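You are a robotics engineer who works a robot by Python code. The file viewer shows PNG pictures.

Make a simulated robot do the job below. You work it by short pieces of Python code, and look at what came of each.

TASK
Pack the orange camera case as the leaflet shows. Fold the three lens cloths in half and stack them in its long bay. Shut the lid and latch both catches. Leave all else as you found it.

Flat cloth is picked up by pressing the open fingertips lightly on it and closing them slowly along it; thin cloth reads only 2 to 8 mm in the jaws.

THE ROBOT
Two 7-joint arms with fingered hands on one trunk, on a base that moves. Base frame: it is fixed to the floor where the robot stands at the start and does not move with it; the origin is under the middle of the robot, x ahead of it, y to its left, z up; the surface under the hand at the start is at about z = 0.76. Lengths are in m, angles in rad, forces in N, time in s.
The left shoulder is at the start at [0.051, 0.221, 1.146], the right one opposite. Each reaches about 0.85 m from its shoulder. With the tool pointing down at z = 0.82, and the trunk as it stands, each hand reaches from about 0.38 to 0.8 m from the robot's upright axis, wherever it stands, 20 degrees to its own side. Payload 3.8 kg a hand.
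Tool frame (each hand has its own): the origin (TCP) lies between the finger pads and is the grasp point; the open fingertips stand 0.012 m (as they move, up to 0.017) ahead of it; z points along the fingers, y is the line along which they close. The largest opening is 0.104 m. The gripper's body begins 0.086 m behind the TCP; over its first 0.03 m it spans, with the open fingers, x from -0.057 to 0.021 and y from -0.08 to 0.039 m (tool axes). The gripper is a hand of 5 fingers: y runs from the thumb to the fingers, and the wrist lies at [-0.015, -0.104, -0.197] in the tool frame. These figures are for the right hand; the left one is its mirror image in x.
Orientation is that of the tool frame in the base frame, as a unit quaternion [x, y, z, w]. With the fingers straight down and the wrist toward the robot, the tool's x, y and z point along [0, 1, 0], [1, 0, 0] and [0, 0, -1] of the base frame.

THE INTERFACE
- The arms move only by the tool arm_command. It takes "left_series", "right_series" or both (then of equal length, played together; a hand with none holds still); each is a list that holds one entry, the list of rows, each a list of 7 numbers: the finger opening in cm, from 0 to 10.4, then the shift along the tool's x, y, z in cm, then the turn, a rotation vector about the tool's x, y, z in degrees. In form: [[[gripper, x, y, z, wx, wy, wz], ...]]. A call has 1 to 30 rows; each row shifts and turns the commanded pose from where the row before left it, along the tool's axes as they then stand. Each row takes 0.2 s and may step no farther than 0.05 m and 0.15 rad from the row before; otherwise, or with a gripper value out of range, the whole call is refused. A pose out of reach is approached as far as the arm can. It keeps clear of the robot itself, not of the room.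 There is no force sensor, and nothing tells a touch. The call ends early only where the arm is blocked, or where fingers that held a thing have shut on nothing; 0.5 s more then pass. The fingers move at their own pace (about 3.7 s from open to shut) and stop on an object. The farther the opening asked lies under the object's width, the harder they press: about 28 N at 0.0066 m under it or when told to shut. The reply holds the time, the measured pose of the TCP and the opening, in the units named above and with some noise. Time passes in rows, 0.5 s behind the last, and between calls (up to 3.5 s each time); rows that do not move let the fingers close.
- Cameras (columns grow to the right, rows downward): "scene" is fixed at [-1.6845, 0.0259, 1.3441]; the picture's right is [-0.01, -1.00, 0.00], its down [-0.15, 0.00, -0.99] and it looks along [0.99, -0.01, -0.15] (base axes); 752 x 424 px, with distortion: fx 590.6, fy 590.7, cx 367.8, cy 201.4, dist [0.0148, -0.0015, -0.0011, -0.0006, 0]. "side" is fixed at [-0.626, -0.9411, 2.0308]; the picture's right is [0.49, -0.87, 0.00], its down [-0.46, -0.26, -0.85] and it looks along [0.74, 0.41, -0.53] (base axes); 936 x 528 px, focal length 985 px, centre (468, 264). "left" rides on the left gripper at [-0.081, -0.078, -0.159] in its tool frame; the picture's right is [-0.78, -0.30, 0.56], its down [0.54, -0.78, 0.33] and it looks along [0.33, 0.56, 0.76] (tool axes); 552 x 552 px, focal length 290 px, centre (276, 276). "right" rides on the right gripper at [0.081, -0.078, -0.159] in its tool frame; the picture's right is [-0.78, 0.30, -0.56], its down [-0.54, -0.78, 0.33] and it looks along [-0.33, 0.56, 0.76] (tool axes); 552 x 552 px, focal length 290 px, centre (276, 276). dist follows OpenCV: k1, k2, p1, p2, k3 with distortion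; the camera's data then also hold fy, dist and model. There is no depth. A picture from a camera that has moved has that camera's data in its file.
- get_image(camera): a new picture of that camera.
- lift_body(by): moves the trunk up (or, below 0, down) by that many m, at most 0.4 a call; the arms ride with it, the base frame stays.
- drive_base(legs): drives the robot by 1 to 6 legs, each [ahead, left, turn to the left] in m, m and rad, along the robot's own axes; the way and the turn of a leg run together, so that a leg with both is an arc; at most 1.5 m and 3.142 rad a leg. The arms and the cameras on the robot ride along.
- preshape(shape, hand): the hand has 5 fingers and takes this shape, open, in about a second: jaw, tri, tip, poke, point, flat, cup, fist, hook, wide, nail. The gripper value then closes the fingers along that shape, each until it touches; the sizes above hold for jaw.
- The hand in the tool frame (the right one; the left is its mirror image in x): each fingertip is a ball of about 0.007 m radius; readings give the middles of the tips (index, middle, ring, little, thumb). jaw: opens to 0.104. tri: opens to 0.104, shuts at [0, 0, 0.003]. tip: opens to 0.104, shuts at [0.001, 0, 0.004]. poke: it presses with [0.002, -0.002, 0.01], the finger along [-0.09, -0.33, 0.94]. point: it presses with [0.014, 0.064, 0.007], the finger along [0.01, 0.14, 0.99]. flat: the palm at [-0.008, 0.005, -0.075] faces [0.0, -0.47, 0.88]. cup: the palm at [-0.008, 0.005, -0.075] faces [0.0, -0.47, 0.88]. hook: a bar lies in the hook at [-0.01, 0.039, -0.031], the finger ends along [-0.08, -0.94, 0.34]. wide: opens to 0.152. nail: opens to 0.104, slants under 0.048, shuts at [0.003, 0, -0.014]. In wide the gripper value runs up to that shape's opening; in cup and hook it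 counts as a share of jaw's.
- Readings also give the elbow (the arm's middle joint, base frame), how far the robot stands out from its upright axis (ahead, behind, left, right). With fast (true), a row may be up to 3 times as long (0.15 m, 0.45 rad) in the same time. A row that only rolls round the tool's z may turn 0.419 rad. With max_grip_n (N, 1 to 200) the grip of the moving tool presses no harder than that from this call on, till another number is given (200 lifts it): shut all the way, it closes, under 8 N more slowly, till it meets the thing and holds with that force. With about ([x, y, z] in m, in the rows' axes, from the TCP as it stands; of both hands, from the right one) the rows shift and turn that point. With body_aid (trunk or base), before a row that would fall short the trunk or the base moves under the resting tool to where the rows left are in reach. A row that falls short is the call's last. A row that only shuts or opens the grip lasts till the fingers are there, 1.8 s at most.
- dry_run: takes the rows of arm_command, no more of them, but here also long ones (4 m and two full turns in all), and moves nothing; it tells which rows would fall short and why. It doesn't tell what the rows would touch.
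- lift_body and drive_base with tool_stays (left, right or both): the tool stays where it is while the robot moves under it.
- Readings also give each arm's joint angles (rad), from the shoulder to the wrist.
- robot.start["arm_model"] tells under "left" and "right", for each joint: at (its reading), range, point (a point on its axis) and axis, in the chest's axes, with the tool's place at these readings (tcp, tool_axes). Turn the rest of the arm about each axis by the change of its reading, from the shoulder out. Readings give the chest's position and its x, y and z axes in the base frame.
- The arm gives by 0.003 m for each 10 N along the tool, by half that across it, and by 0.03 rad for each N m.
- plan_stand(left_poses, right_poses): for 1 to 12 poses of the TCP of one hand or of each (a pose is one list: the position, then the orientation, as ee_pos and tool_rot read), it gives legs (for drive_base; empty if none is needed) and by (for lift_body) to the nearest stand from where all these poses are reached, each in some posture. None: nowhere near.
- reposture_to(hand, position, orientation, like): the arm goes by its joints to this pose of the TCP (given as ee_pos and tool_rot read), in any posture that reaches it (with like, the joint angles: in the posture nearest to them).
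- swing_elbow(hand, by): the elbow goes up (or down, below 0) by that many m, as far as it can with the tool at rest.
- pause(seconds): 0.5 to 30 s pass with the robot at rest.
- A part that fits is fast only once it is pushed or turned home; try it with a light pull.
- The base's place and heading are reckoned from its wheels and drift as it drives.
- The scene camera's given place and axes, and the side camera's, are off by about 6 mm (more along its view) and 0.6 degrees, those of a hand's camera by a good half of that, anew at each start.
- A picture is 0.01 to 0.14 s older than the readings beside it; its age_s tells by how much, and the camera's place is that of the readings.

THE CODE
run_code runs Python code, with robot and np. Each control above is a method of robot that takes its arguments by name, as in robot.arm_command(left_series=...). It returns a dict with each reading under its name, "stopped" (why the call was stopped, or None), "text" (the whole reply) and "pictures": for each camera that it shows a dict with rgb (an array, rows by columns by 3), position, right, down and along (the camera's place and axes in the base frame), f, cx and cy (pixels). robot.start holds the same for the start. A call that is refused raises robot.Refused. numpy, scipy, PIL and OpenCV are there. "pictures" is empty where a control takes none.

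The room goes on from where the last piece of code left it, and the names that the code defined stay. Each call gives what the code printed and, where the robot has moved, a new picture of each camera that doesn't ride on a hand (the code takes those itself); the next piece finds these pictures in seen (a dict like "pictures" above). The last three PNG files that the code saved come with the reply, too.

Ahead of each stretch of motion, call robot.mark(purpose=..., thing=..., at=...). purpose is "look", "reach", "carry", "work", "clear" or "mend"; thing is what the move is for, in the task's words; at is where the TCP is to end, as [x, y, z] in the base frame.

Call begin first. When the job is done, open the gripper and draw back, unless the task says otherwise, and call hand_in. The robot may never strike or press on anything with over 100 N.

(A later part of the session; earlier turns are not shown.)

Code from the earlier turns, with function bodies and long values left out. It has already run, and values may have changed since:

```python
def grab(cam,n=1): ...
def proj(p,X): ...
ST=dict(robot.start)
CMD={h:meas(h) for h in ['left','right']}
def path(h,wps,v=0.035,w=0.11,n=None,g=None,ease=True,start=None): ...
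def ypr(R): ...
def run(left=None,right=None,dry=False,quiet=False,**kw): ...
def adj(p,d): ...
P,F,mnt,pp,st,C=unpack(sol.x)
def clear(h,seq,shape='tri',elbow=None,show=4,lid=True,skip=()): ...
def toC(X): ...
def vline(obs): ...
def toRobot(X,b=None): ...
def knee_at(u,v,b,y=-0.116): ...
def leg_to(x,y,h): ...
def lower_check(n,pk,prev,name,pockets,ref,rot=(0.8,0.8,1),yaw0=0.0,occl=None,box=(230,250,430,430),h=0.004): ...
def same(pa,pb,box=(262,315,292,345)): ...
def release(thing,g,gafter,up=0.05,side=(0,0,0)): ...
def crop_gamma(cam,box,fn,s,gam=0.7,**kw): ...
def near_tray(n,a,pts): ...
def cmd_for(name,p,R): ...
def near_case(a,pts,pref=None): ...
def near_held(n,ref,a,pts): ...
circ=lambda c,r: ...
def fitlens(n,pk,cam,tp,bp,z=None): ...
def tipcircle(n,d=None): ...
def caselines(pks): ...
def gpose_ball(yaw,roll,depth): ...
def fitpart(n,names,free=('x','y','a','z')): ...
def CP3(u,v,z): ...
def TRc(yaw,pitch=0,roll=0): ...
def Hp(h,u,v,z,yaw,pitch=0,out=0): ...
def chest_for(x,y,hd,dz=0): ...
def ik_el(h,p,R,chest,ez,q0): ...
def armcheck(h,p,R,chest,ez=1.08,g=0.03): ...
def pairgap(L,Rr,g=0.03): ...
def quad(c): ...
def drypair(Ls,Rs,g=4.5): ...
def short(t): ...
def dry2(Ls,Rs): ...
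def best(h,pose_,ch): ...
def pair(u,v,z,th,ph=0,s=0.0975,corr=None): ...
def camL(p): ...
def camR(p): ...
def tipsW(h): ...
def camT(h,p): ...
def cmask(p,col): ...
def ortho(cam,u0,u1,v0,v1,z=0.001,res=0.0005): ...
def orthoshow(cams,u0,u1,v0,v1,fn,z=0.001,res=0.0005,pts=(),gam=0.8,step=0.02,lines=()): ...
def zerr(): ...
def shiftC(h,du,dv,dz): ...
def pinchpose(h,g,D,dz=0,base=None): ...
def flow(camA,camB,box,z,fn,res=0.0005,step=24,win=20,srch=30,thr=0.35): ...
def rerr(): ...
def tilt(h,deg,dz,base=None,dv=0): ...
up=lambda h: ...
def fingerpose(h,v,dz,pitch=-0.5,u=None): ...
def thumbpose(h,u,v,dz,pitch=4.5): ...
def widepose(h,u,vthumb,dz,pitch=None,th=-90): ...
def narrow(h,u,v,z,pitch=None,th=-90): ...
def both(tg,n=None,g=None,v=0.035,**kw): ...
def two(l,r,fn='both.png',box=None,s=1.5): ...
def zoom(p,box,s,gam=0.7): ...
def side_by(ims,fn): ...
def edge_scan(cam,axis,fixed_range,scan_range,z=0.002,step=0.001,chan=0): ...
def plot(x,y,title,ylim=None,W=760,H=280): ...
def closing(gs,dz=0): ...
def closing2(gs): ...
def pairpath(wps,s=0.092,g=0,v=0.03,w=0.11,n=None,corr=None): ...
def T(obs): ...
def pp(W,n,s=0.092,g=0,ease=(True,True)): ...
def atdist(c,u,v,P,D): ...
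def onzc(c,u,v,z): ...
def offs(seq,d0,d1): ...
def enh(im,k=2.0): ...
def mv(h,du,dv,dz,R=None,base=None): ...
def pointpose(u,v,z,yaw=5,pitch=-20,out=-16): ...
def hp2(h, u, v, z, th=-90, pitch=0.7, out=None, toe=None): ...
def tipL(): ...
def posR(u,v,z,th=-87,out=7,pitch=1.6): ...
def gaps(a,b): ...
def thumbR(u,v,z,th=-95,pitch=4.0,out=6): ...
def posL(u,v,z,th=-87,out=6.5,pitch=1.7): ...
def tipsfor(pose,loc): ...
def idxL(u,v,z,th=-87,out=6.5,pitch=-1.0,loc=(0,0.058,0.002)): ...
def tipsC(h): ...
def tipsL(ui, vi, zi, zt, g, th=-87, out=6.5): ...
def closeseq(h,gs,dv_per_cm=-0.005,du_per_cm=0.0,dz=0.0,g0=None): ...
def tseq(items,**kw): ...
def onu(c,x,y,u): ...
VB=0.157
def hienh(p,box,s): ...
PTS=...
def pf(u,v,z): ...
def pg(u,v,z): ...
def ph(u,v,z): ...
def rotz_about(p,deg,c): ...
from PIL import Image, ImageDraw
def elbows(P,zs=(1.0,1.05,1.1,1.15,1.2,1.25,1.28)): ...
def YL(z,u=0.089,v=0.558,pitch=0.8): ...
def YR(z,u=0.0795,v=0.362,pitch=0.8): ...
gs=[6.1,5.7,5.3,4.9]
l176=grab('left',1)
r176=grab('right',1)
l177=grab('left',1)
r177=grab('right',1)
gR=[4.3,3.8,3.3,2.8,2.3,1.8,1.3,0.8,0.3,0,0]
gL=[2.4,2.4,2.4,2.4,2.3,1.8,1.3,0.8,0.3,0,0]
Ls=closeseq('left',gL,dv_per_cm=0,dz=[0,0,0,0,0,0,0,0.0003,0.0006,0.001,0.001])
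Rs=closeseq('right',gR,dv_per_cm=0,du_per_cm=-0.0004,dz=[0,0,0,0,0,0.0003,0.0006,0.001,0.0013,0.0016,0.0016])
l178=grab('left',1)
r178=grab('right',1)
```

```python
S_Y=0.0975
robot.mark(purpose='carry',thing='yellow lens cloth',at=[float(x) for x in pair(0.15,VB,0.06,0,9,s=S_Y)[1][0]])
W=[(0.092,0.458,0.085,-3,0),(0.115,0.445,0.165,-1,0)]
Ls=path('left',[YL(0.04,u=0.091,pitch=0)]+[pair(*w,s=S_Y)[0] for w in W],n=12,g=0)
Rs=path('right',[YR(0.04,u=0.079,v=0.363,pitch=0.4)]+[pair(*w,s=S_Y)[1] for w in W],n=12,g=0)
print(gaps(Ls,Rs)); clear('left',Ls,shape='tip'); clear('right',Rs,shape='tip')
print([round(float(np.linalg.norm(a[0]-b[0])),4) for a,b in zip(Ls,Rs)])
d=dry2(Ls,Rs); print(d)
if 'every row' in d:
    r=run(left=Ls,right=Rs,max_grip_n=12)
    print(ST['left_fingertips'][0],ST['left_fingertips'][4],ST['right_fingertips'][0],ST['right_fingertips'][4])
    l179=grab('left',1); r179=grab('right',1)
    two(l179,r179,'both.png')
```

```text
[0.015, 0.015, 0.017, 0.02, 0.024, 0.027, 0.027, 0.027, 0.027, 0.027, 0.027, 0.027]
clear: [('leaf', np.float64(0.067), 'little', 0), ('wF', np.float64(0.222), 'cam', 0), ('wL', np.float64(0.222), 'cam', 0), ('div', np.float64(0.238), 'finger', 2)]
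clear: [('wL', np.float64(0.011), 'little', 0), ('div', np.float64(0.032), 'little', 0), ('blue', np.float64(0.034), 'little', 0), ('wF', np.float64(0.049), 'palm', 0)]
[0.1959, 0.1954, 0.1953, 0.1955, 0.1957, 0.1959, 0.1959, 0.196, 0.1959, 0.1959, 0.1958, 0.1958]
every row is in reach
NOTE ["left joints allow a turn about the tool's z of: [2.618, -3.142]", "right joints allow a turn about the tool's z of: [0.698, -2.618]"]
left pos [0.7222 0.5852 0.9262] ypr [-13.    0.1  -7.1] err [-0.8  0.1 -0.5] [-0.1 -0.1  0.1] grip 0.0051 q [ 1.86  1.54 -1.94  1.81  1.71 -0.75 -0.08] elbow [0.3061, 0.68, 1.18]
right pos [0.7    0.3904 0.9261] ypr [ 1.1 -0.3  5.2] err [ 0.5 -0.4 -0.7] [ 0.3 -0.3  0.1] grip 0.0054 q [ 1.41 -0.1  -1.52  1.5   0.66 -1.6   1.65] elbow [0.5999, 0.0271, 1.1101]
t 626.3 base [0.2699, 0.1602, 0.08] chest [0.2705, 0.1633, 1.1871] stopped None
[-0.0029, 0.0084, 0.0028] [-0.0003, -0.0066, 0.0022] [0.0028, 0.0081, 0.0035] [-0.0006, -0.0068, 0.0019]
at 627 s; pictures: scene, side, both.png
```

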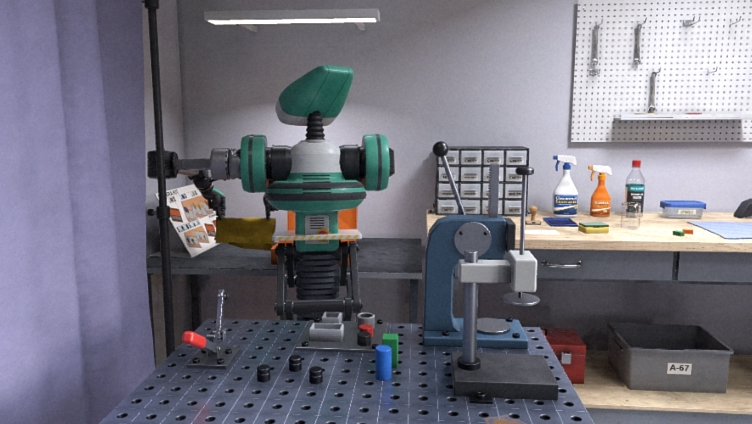

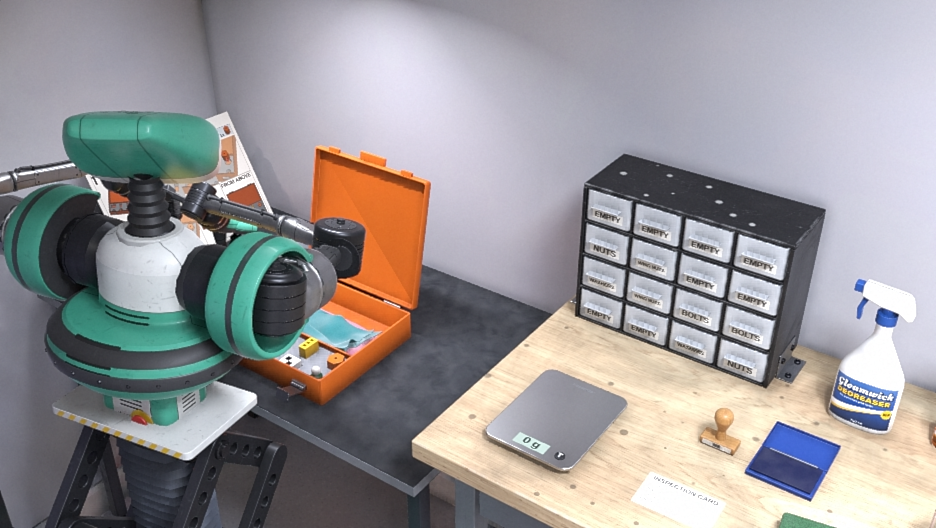

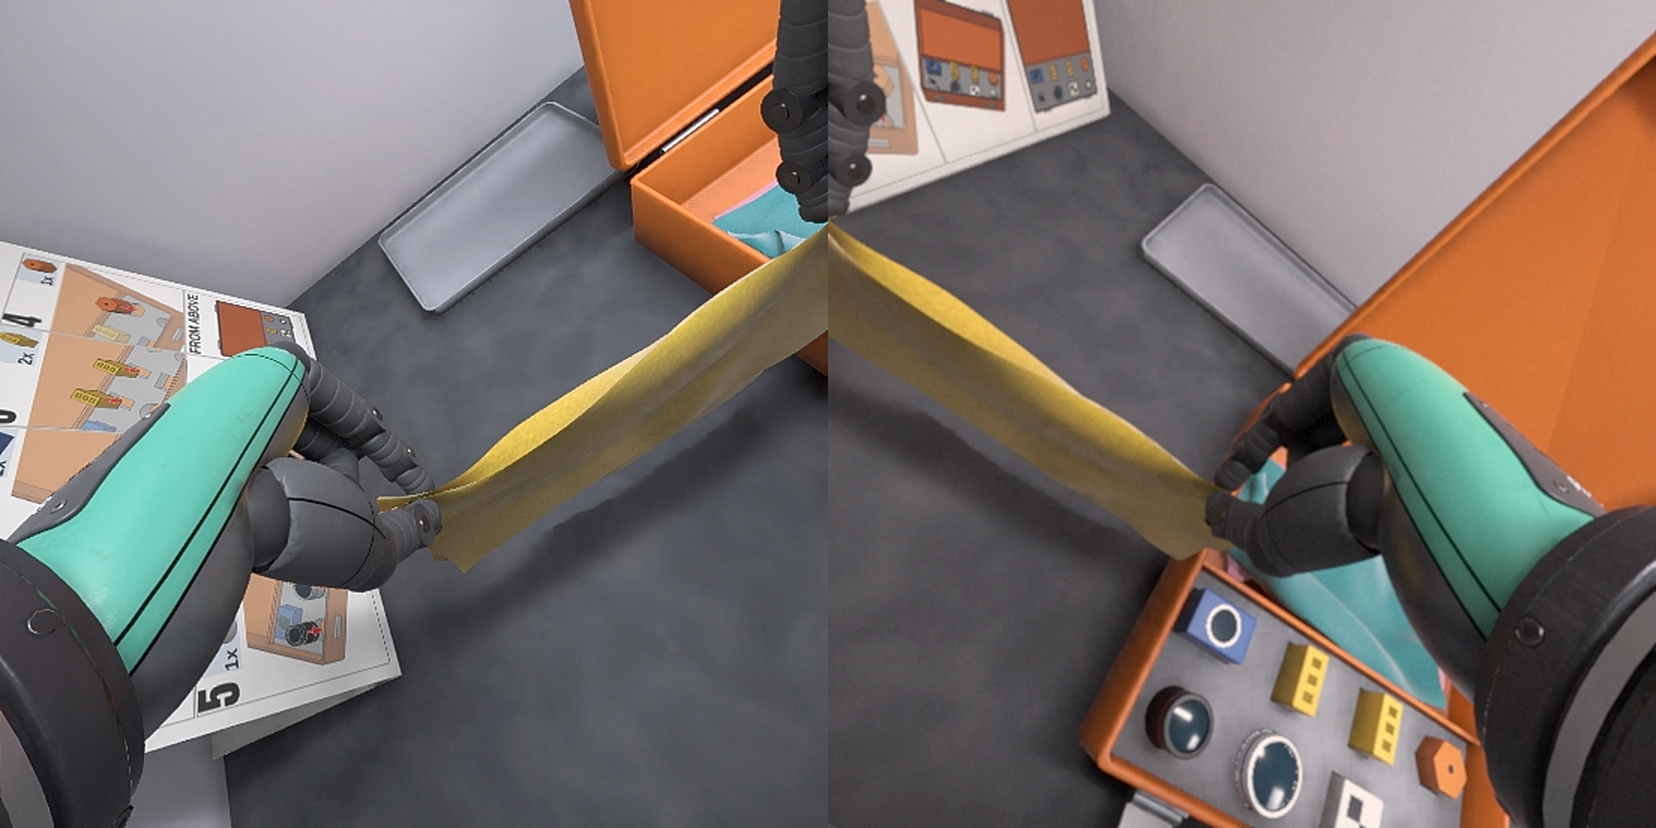

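```python
Sc=grab('scene',5); cS=adj(Sc,mnt['C'])
im=zoom(Sc,(200,200,290,265),14,0.6); d_=ImageDraw.Draw(im)
for v in (0.32,0.348,0.445,0.543,0.57):
    for z in np.arange(0.02,0.2,0.02):
        x,y=proj(cS,CP3(0.115,v,z))[:2]; X=(x+0.5-200)*14; Y=(y+0.5-200)*14
        d_.ellipse([X-3,Y-3,X+3,Y+3],fill=(255,0,0)); 
        if v==0.445: d_.text((X+5,Y-5),'%d'%round(z*1000),fill=(255,255,255))
im.save('z.png')
```

```text
at 629 s; pictures: z.png
```

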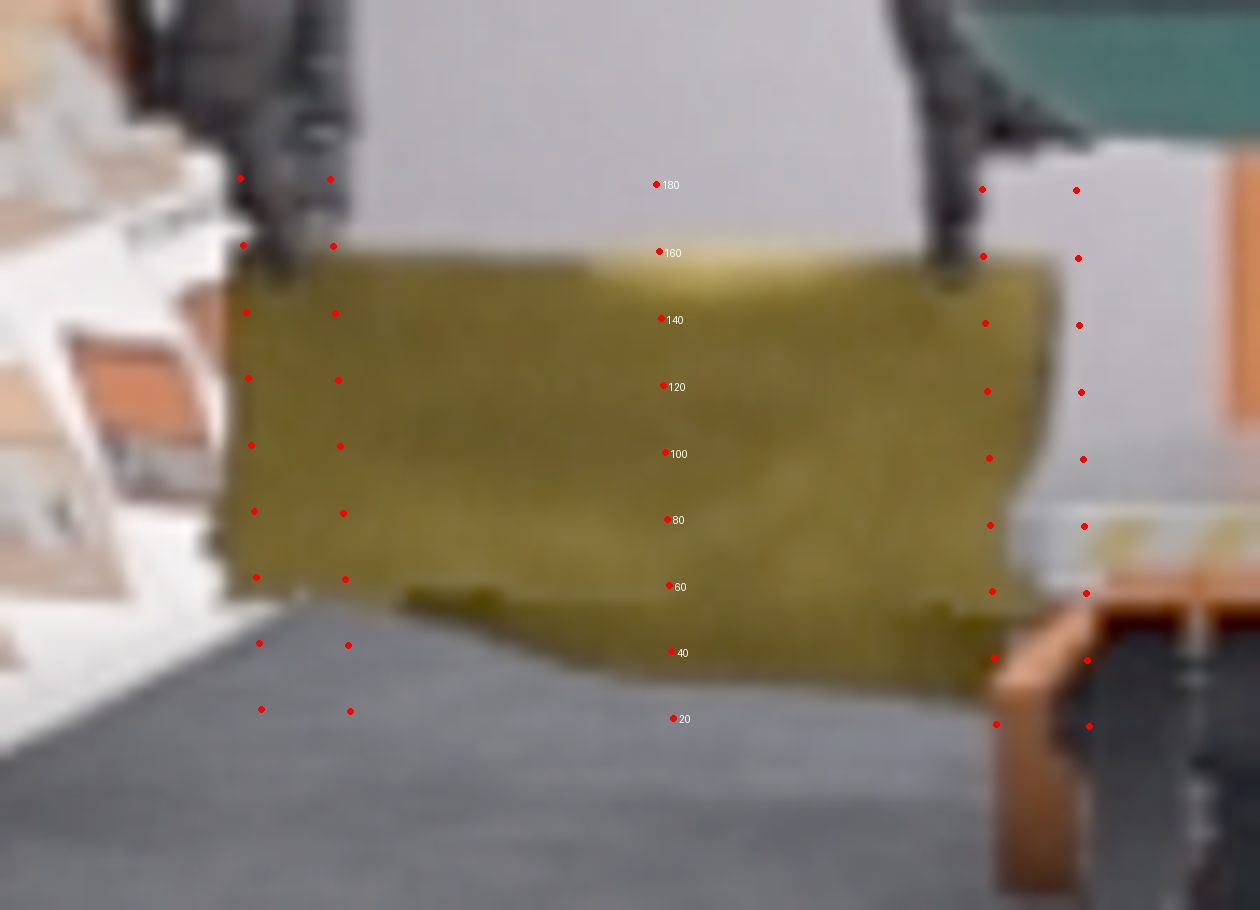

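```python
VB=0.155
W=[(0.115,0.445,0.165,-1,0),(0.135,0.435,0.205,0,0),(0.175,0.37,0.222,0,1),(0.215,0.27,0.224,0,3),(0.248,0.185,0.212,0,6),(0.264,VB,0.185,0,10)]
Ls,Rs=pp(W,17,s=S_Y,g=0)
print(min(gaps(Ls,Rs))); clear('left',Ls,shape='tip'); clear('right',Rs,shape='tip')
print([np.round(toC(0.5*(a[0]+b[0])),3).tolist() for a,b in zip(Ls,Rs)][:6])
d=dry2(Ls,Rs); print(d)
if 'every row' in d:
    r=run(left=Ls,right=Rs)
    print(ST['left_fingertips'][0],ST['left_fingertips'][4],ST['right_fingertips'][0],ST['right_fingertips'][4])
    l180=grab('left',1); r180=grab('right',1)
    two(l180,r180,'both.png')
```

```text
0.027
clear: [('lid', np.float64(0.034), 'ring', 16), ('wB', np.float64(0.119), 'thumb', 16), ('wL', np.float64(0.126), 'thumb', 16), ('leaf', np.float64(0.163), 'little', 0)]
clear: [('lid', np.float64(0.033), 'ring', 16), ('wL', np.float64(0.116), 'thumb', 0), ('wB', np.float64(0.118), 'thumb', 16), ('wR', np.float64(0.127), 'thumb', 16)]
[[0.12, 0.444, 0.181], [0.13, 0.439, 0.202], [0.141, 0.43, 0.213], [0.153, 0.411, 0.219], [0.166, 0.388, 0.224], [0.177, 0.366, 0.226]]
every row is in reach
NOTE ["left joints allow a turn about the tool's z of: [0.349, -2.618]", "right joints allow a turn about the tool's z of: [1.92, -3.84]"]
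left pos [0.8388 0.2807 0.9478] ypr [-12.    9.9  -6. ] err [-0.4 -0.9  1.1] [ 0. -0. -0.] grip 0.0051 q [ 1.78  0.77 -1.88  1.82  0.89 -0.74  1.17] elbow [0.5052, 0.587, 1.2012]
right pos [0.8183 0.086  0.9471] ypr [1.9 9.7 4. ] err [-0.8 -0.9  0.4] [ 0.2 -0.2  0.3] grip 0.0065 q [ 1.39  0.89 -1.44  2.04  0.61 -1.24  1.34] elbow [0.5431, -0.245, 1.1302]
t 633.1 base [0.2699, 0.1602, 0.08] chest [0.2701, 0.1629, 1.1884] stopped None
[-0.0029, 0.0084, 0.0028] [-0.0003, -0.0066, 0.0022] [0.0028, 0.0081, 0.0035] [-0.0003, -0.0084, 0.0023]
at 634 s; pictures: scene, side, both.png
```

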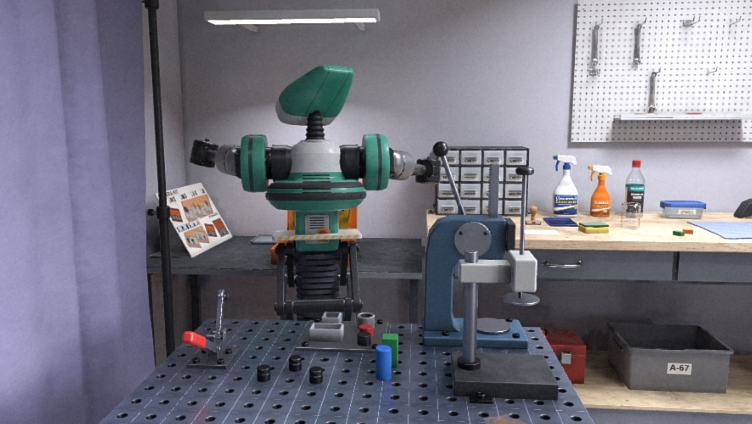

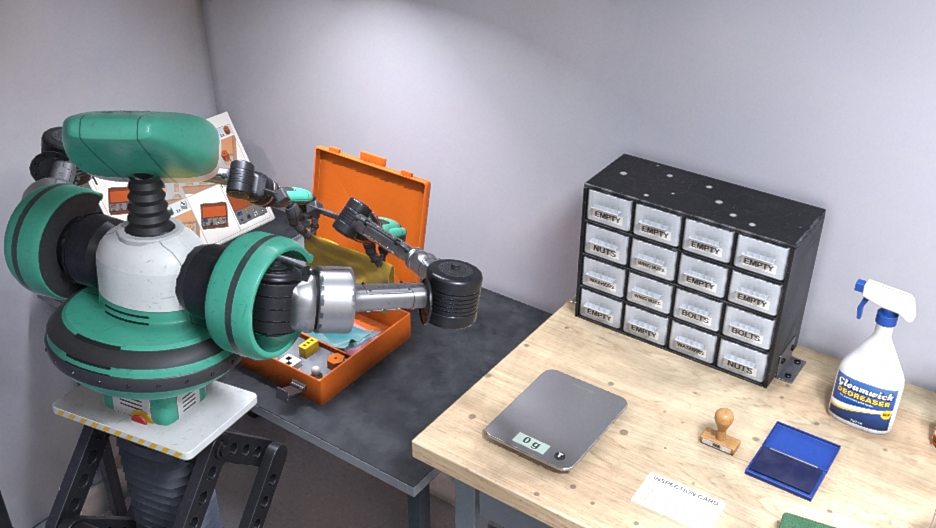

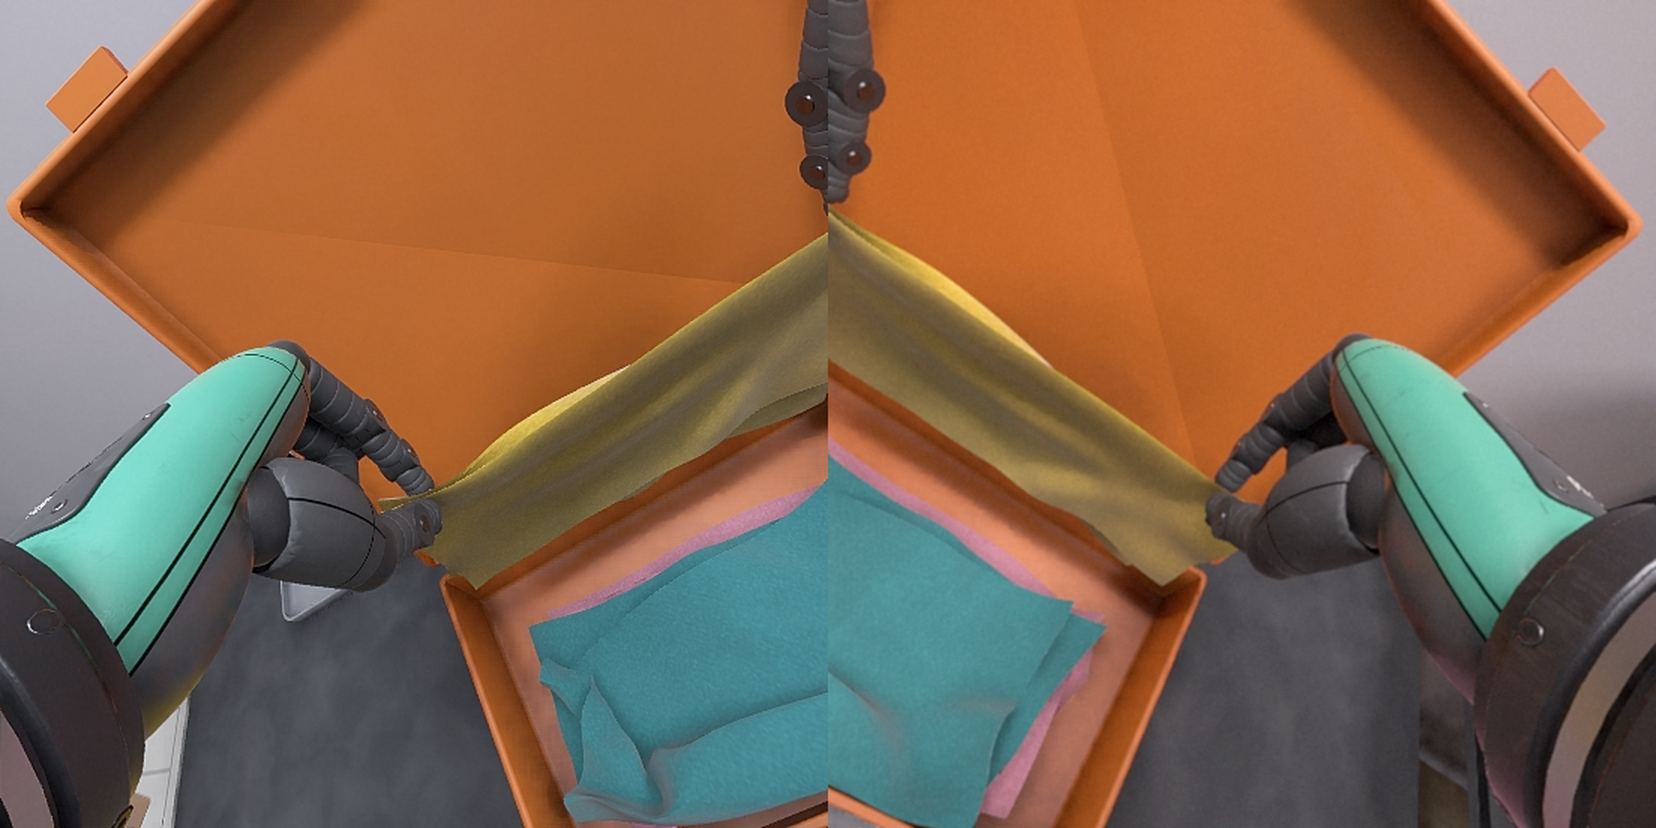

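```python
W=[(0.264,VB,0.185,0,10),(0.268,VB,0.156,0,16),(0.279,VB,0.139,0,24),(0.273,VB,0.123,0,22),(0.258,VB,0.113,0,17),(0.235,VB,0.104,0,14),(0.205,VB,0.090,0,13),(0.180,VB,0.074,0,12),(0.163,VB,0.062,0,10)]
Ls,Rs=pp(W,24,s=S_Y,g=0)
print(min(gaps(Ls,Rs))); clear('left',Ls,shape='tip'); clear('right',Rs,shape='tip')
d=dry2(Ls,Rs); print(d)
if 'every row' in d:
    r=run(left=Ls,right=Rs)
    print(ST['left_fingertips'][0],ST['left_fingertips'][4],ST['right_fingertips'][0],ST['right_fingertips'][4])
    l181=grab('left',1); r181=grab('right',1)
    two(l181,r181,'both.png')
    orthoshow([camT('left',l181),camT('right',r181)],0.10,0.30,-0.01,0.32,'ortho.png',z=0.014,res=0.00045)
```

```text
0.027
clear: [('lid', np.float64(0.015), 'finger', 6), ('div', np.float64(0.034), 'thumb', 23), ('wL', np.float64(0.04), 'thumb', 23), ('blue', np.float64(0.043), 'thumb', 23)]
clear: [('lid', np.float64(0.015), 'finger', 6), ('div', np.float64(0.034), 'thumb', 23), ('wR', np.float64(0.042), 'thumb', 23), ('hex', np.float64(0.043), 'thumb', 23)]
every row is in reach
NOTE ["left joints allow a turn about the tool's z of: [0.873, -2.269]", "right joints allow a turn about the tool's z of: [1.571, -1.222]"]
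left pos [0.7386 0.2919 0.8238] ypr [-11.8  10.3  -6. ] err [-0.1 -0.1  0.1] [-0.3  0.  -0.2] grip 0.0048 q [ 1.46  0.92 -1.92  2.06  0.28 -0.78  1.52] elbow [0.465, 0.6169, 1.1319]
right pos [0.7189 0.0968 0.824 ] ypr [ 2.2 10.   3.9] err [ 0.3 -0.5  0.3] [-0.1 -0.2  0. ] grip 0.0044 q [ 1.1   0.9  -1.62  2.19  0.15 -1.27  1.63] elbow [0.515, -0.2509, 1.0733]
t 642.9 base [0.2699, 0.1602, 0.08] chest [0.2701, 0.1629, 1.1885] stopped None
[-0.0029, 0.0084, 0.0028] [-0.0003, -0.0066, 0.0022] [0.0019, 0.0078, 0.0036] [0.0004, -0.0065, 0.0018]
at 643 s; pictures: scene, side, both.png, ortho.png
```

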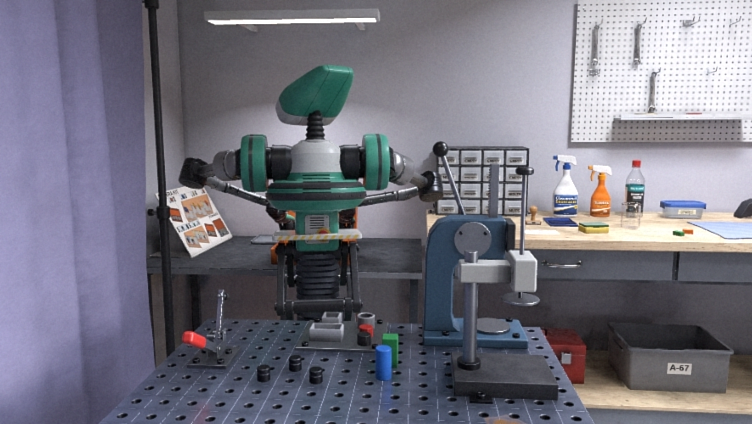

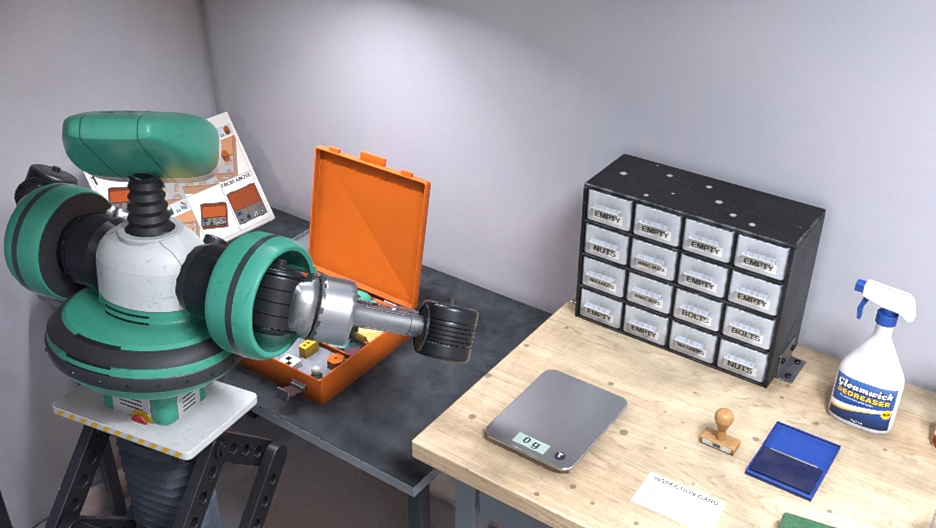

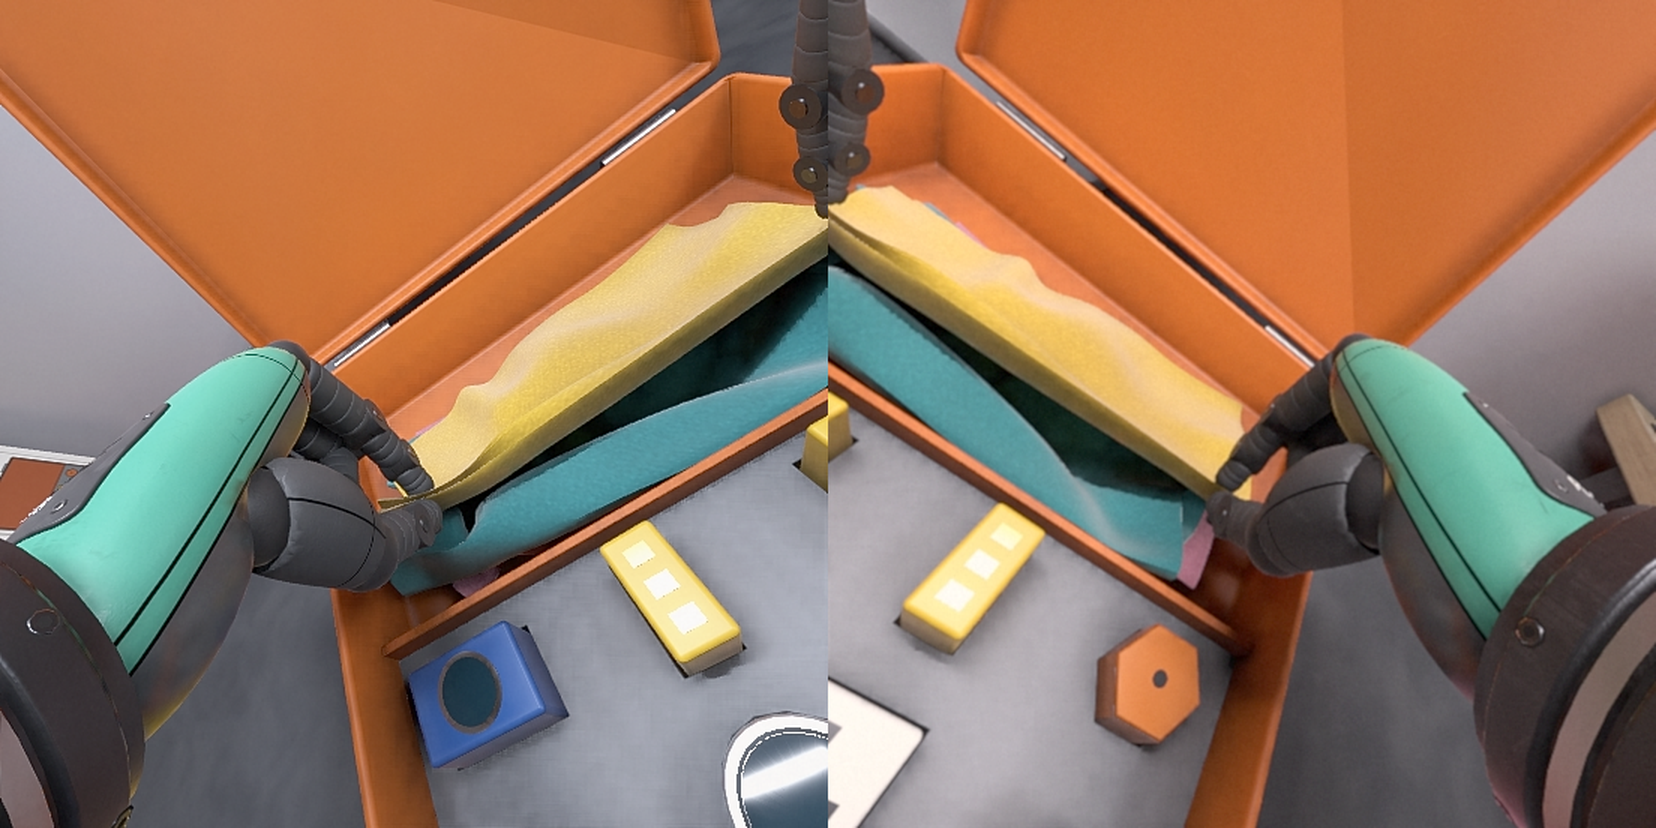

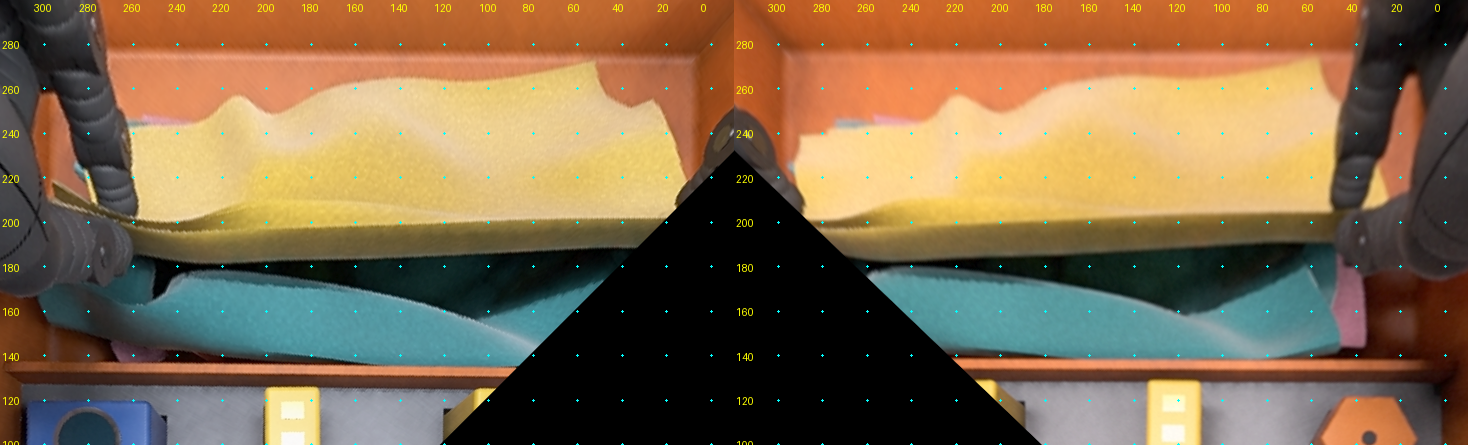

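```python
pl=pair(0.149,VB,0.050,0,7,s=S_Y)[0]; pr=pair(0.151,VB,0.043,0,7,s=S_Y)[1]
Ls=path('left',[pl],n=4,g=0); Rs=path('right',[pr],n=4,g=0)
pl1=pair(0.152,VB,0.049,0,7,s=S_Y)[0]; pr1=pair(0.154,VB,0.042,0,7,s=S_Y)[1]
L2=path('left',[pl1],n=4,g=2.0,start=pl); R2=path('right',[pr1],n=4,g=2.0,start=pr)
clear('left',Ls+L2[-1:],shape='tip'); clear('right',Rs+R2[-1:],shape='tip')
r=run(left=Ls,right=Rs,quiet=True)
robot.mark(purpose='clear',thing='yellow lens cloth',at=[float(x) for x in pair(0.15,VB,0.11,0,3,s=S_Y)[1][0]])
L2=path('left',[pl1],n=4,g=2.0); R2=path('right',[pr1],n=4,g=2.0)
r=run(left=L2,right=R2)
print(ST['left_fingertips'][0],ST['left_fingertips'][4],ST['right_fingertips'][0],ST['right_fingertips'][4])
l182=grab('left',1); r182=grab('right',1)
two(l182,r182,'both.png')
```

```text
clear: [('div', np.float64(0.009), 'thumb', 4), ('blue', np.float64(0.019), 'thumb', 4), ('wL', np.float64(0.03), 'little', 4), ('bat1', np.float64(0.051), 'thumb', 4)]
clear: [('div', np.float64(0.007), 'thumb', 4), ('hex', np.float64(0.016), 'thumb', 4), ('wR', np.float64(0.025), 'little', 4), ('bat2', np.float64(0.05), 'thumb', 4)]
NOTE ["left joints allow a turn about the tool's z of: [0.873, -2.094]", "right joints allow a turn about the tool's z of: [1.571, -1.222]"]
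NOTE ["left joints allow a turn about the tool's z of: [0.873, -2.269]", "right joints allow a turn about the tool's z of: [1.571, -1.047]"]
left pos [0.7282 0.2936 0.8111] ypr [-11.7   7.1  -6.2] err [0.3 0.5 0.4] [-0.1  0.1 -0.3] grip 0.0214 q [ 1.45  0.92 -1.94  2.05  0.34 -0.77  1.48] elbow [0.4659, 0.6161, 1.1311]
right pos [0.7095 0.0976 0.8035] ypr [2.2 6.9 4.6] err [-0.3 -0.6 -0.2] [0.  0.1 0. ] grip 0.0184 q [ 1.07  0.89 -1.62  2.16  0.17 -1.24  1.63] elbow [0.513, -0.2491, 1.067]
t 646.1 base [0.2699, 0.1602, 0.08] chest [0.2701, 0.1627, 1.1885] stopped None
[0.0, 0.0167, 0.0041] [0.0006, -0.0182, 0.0028] [0.0003, 0.0172, 0.0049] [0.0, -0.0181, 0.0038]
at 646 s; pictures: scene, side, both.png
```

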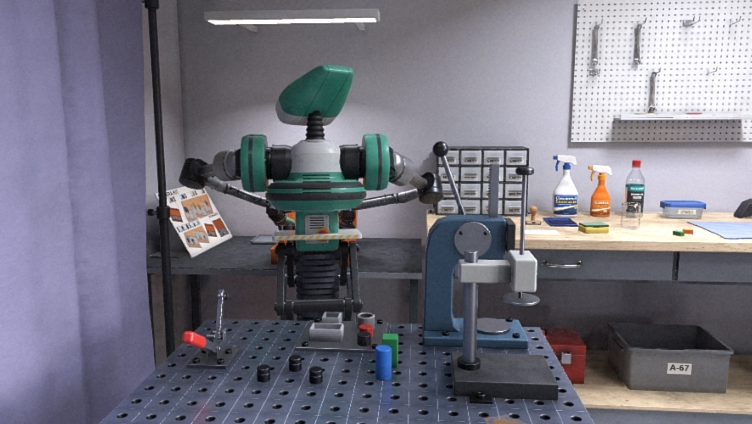

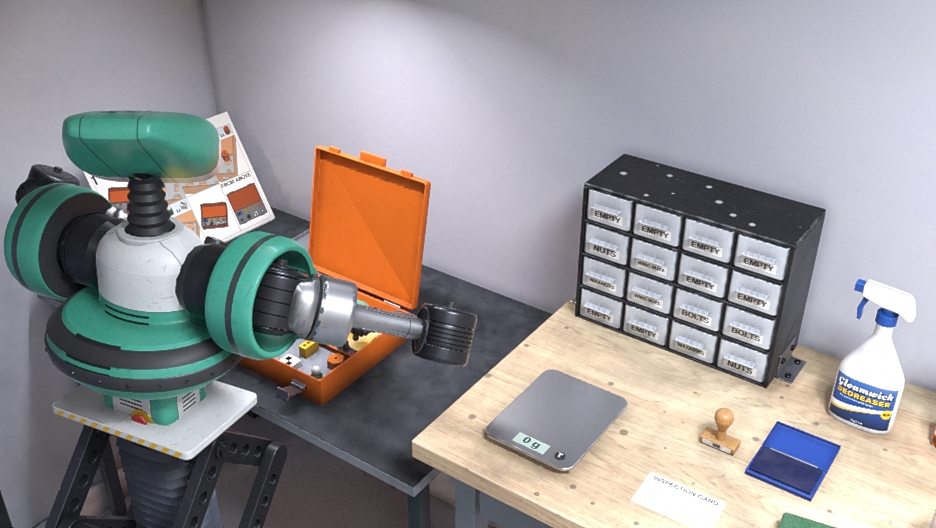

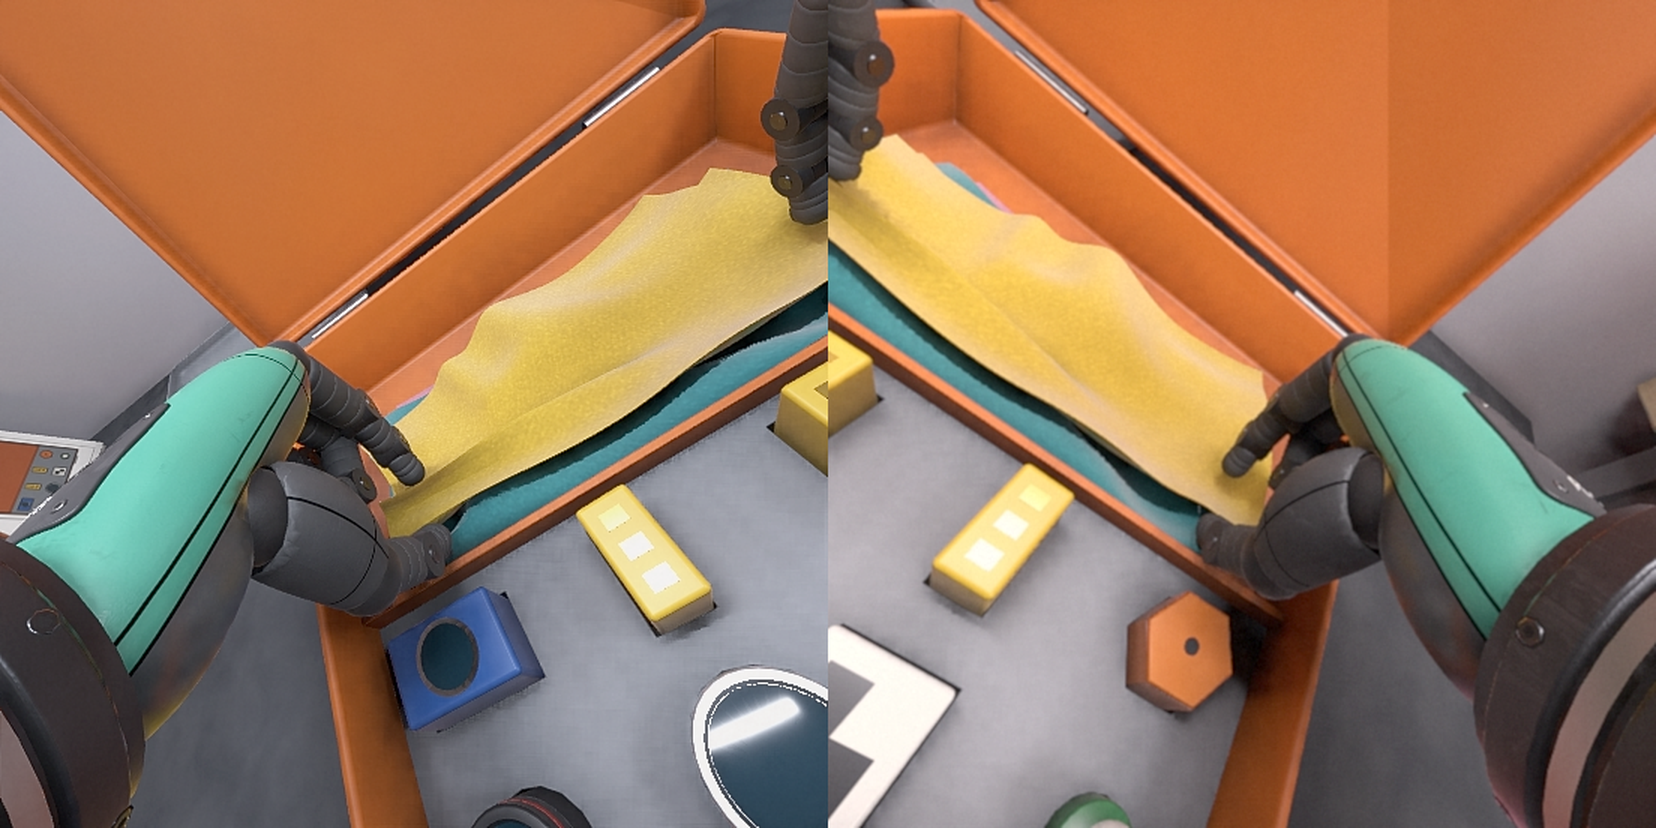

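```python
W1=(0.149,VB,0.085,0,6); W2=(0.155,VB,0.165,0,-2)
Ls=path('left',[pair(*W1,s=S_Y)[0],pair(*W2,s=S_Y+0.004)[0]],n=8,g=2.0)
Rs=path('right',[pair(*W1,s=S_Y)[1],pair(*W2,s=S_Y+0.004)[1]],n=8,g=2.0)
d=dry2(Ls,Rs); print(d)
if 'every row' in d:
    r=run(left=Ls,right=Rs,max_grip_n=200)
    l183=grab('left',3); r183=grab('right',3)
    two(l183,r183,'both.png')
    orthoshow([camT('left',l183),camT('right',r183)],0.10,0.30,-0.01,0.32,'ortho.png',z=0.018,res=0.00045)
```

```text
every row is in reach
NOTE ["left joints allow a turn about the tool's z of: [3.491, -2.269]", "right joints allow a turn about the tool's z of: [1.571, -4.189]"]
left pos [0.7312 0.2965 0.9276] ypr [-11.8  -1.9  -7.5] err [-0.7 -0.2  0.9] [-0.1 -0.2 -0. ] grip 0.0214 q [ 1.78  0.96 -1.87  2.11  1.02 -0.91  1.13] elbow [0.4648, 0.6231, 1.1959]
right pos [0.7107 0.0932 0.9267] ypr [ 2.  -1.9  5.6] err [-0.3 -0.8 -0.1] [-0.1 -0.1  0.1] grip 0.0184 q [ 1.31  0.96 -1.4   2.29  0.74 -1.4   1.43] elbow [0.525, -0.2621, 1.1211]
t 648.0 base [0.2699, 0.1602, 0.08] chest [0.2701, 0.1628, 1.188] stopped None
at 648 s; pictures: scene, side, both.png, ortho.png
```

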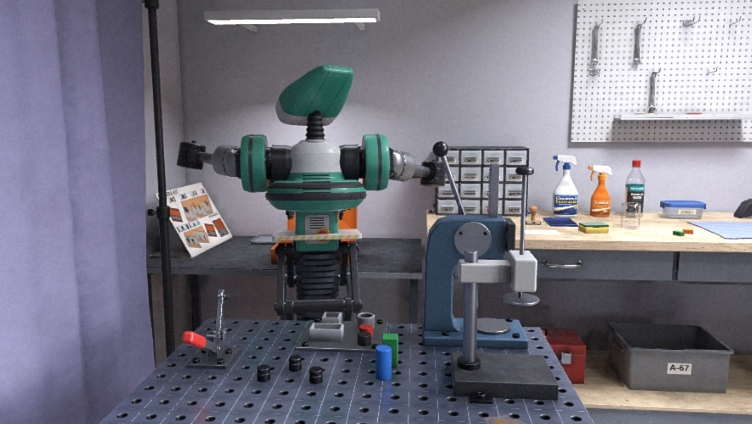

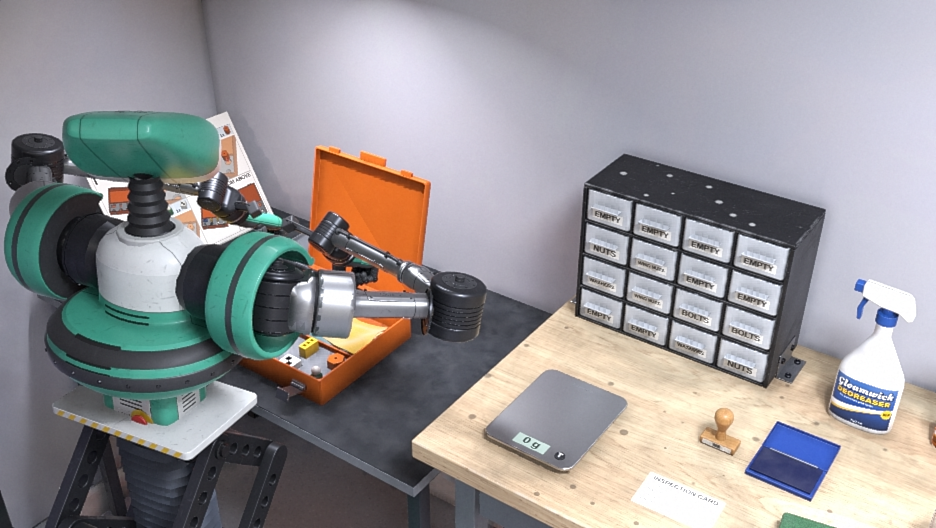

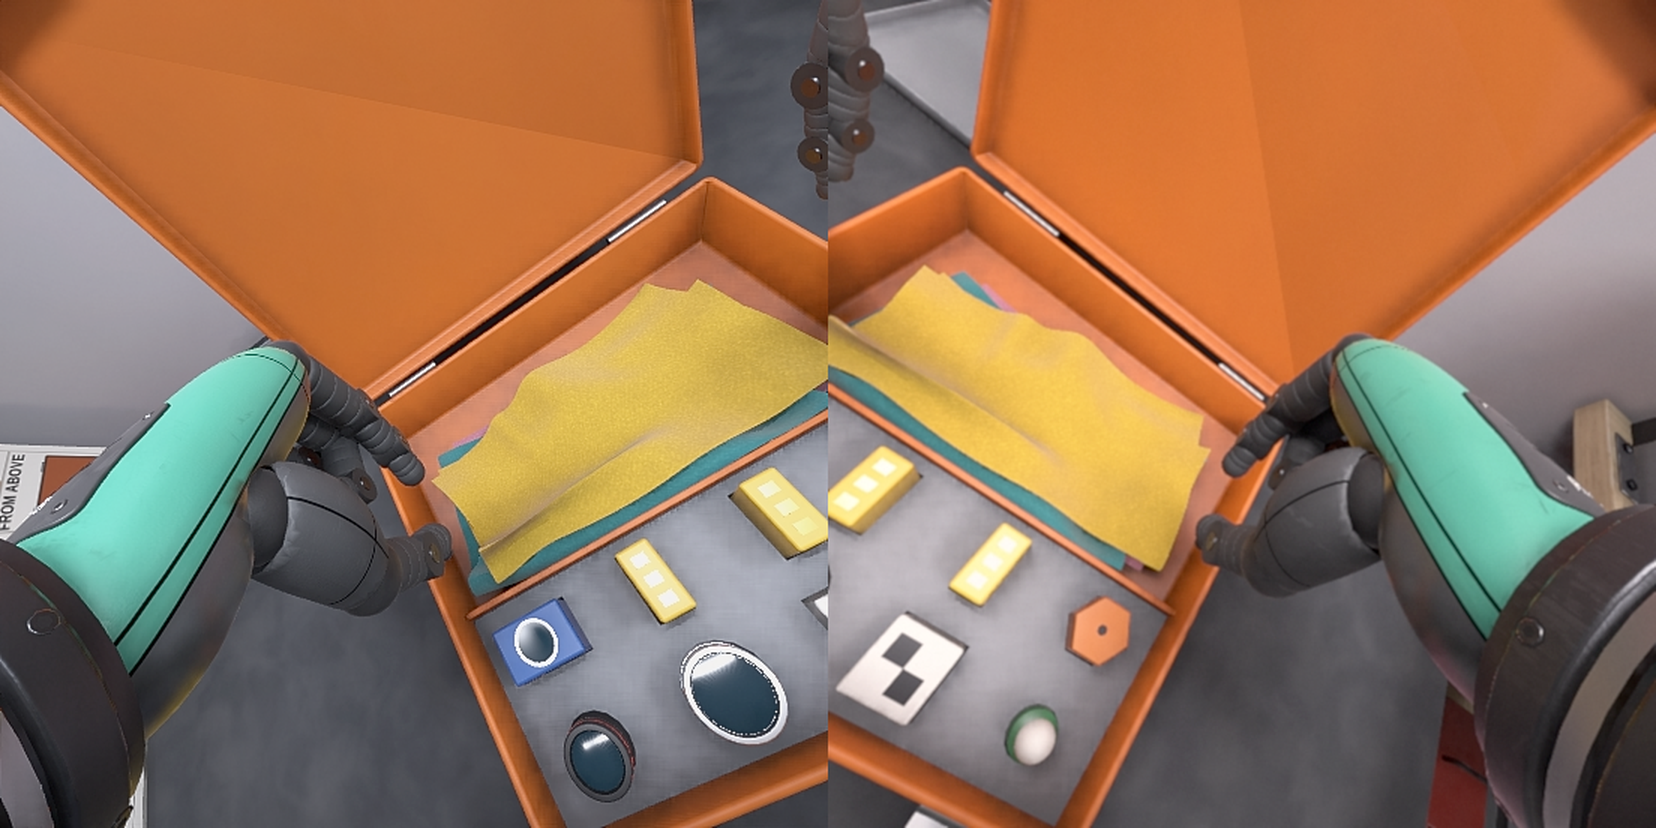

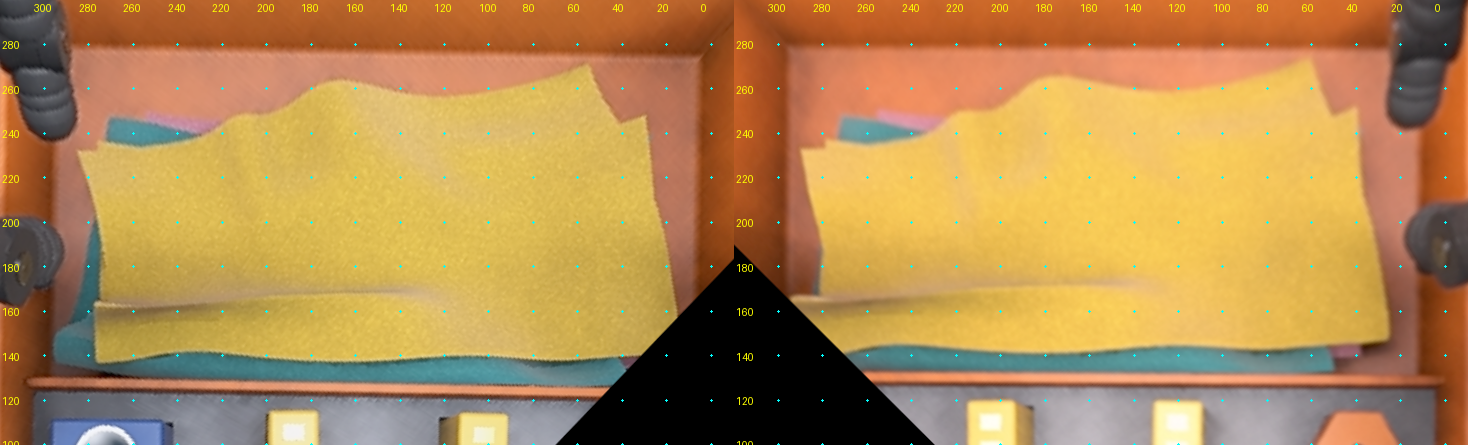

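```python
def pointR(u,v,z,yaw=-8,pitch=-21,out=-18):
    p,R=Hp('right',u,v,z,yaw,pitch,out)[:2]
    return (CP3(u,v,z)-R@np.array([0.0149,0.0638,-0.0013]),R)
for uvz in [(0.236,0.069,0.0185),(0.226,0.046,0.018)]:
    p,R=pointR(*uvz); print(np.round(toC(p),3),np.round(ypr(R),1))
    print({k:np.round(toC(p+R@(np.array(x)*[-1,1,1])),3).tolist() for k,x in PTS.items()})
W=[pointR(0.225,0.07,0.09,yaw=-3,pitch=-14,out=-10),pointR(0.236,0.069,0.04),pointR(0.236,0.069,0.0195)]
Rs=path('right',W,n=10,g=0)
R2=path('right',[pointR(0.226,0.046,0.018)],n=5,g=0,start=W[-1])
Lh=[(CMD['left'][0],CMD['left'][1],2.0)]*15
print(gaps(Lh,Rs+R2))
print(run(right=Rs+R2,dry=True))
```

```text
[0.176 0.063 0.045] [-13.9 -21.  -18. ]
{'littlePIP': [0.198, 0.024, 0.082], 'ringPIP': [0.201, 0.038, 0.068], 'midPIP': [0.203, 0.054, 0.06], 'thumbtip': [0.217, 0.084, 0.051], 'thumbIP': [0.188, 0.088, 0.066], 'thumbMCP': [0.17, 0.092, 0.101], 'edge': [0.22, 0.03, 0.114]}
[0.166 0.04  0.044] [-13.9 -21.  -18. ]
{'littlePIP': [0.188, 0.001, 0.082], 'ringPIP': [0.191, 0.015, 0.068], 'midPIP': [0.193, 0.031, 0.06], 'thumbtip': [0.207, 0.061, 0.051], 'thumbIP': [0.178, 0.065, 0.065], 'thumbMCP': [0.16, 0.069, 0.1], 'edge': [0.21, 0.007, 0.113]}
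[0.028, 0.017, 0.012, 0.015, 0.026, 0.041, 0.028, 0.02, 0.018, 0.017, 0.021, 0.027, 0.034, 0.039, 0.041]
DRY 15 rows: every row is in reach
True
at 648 s; pictures: scene, side
```

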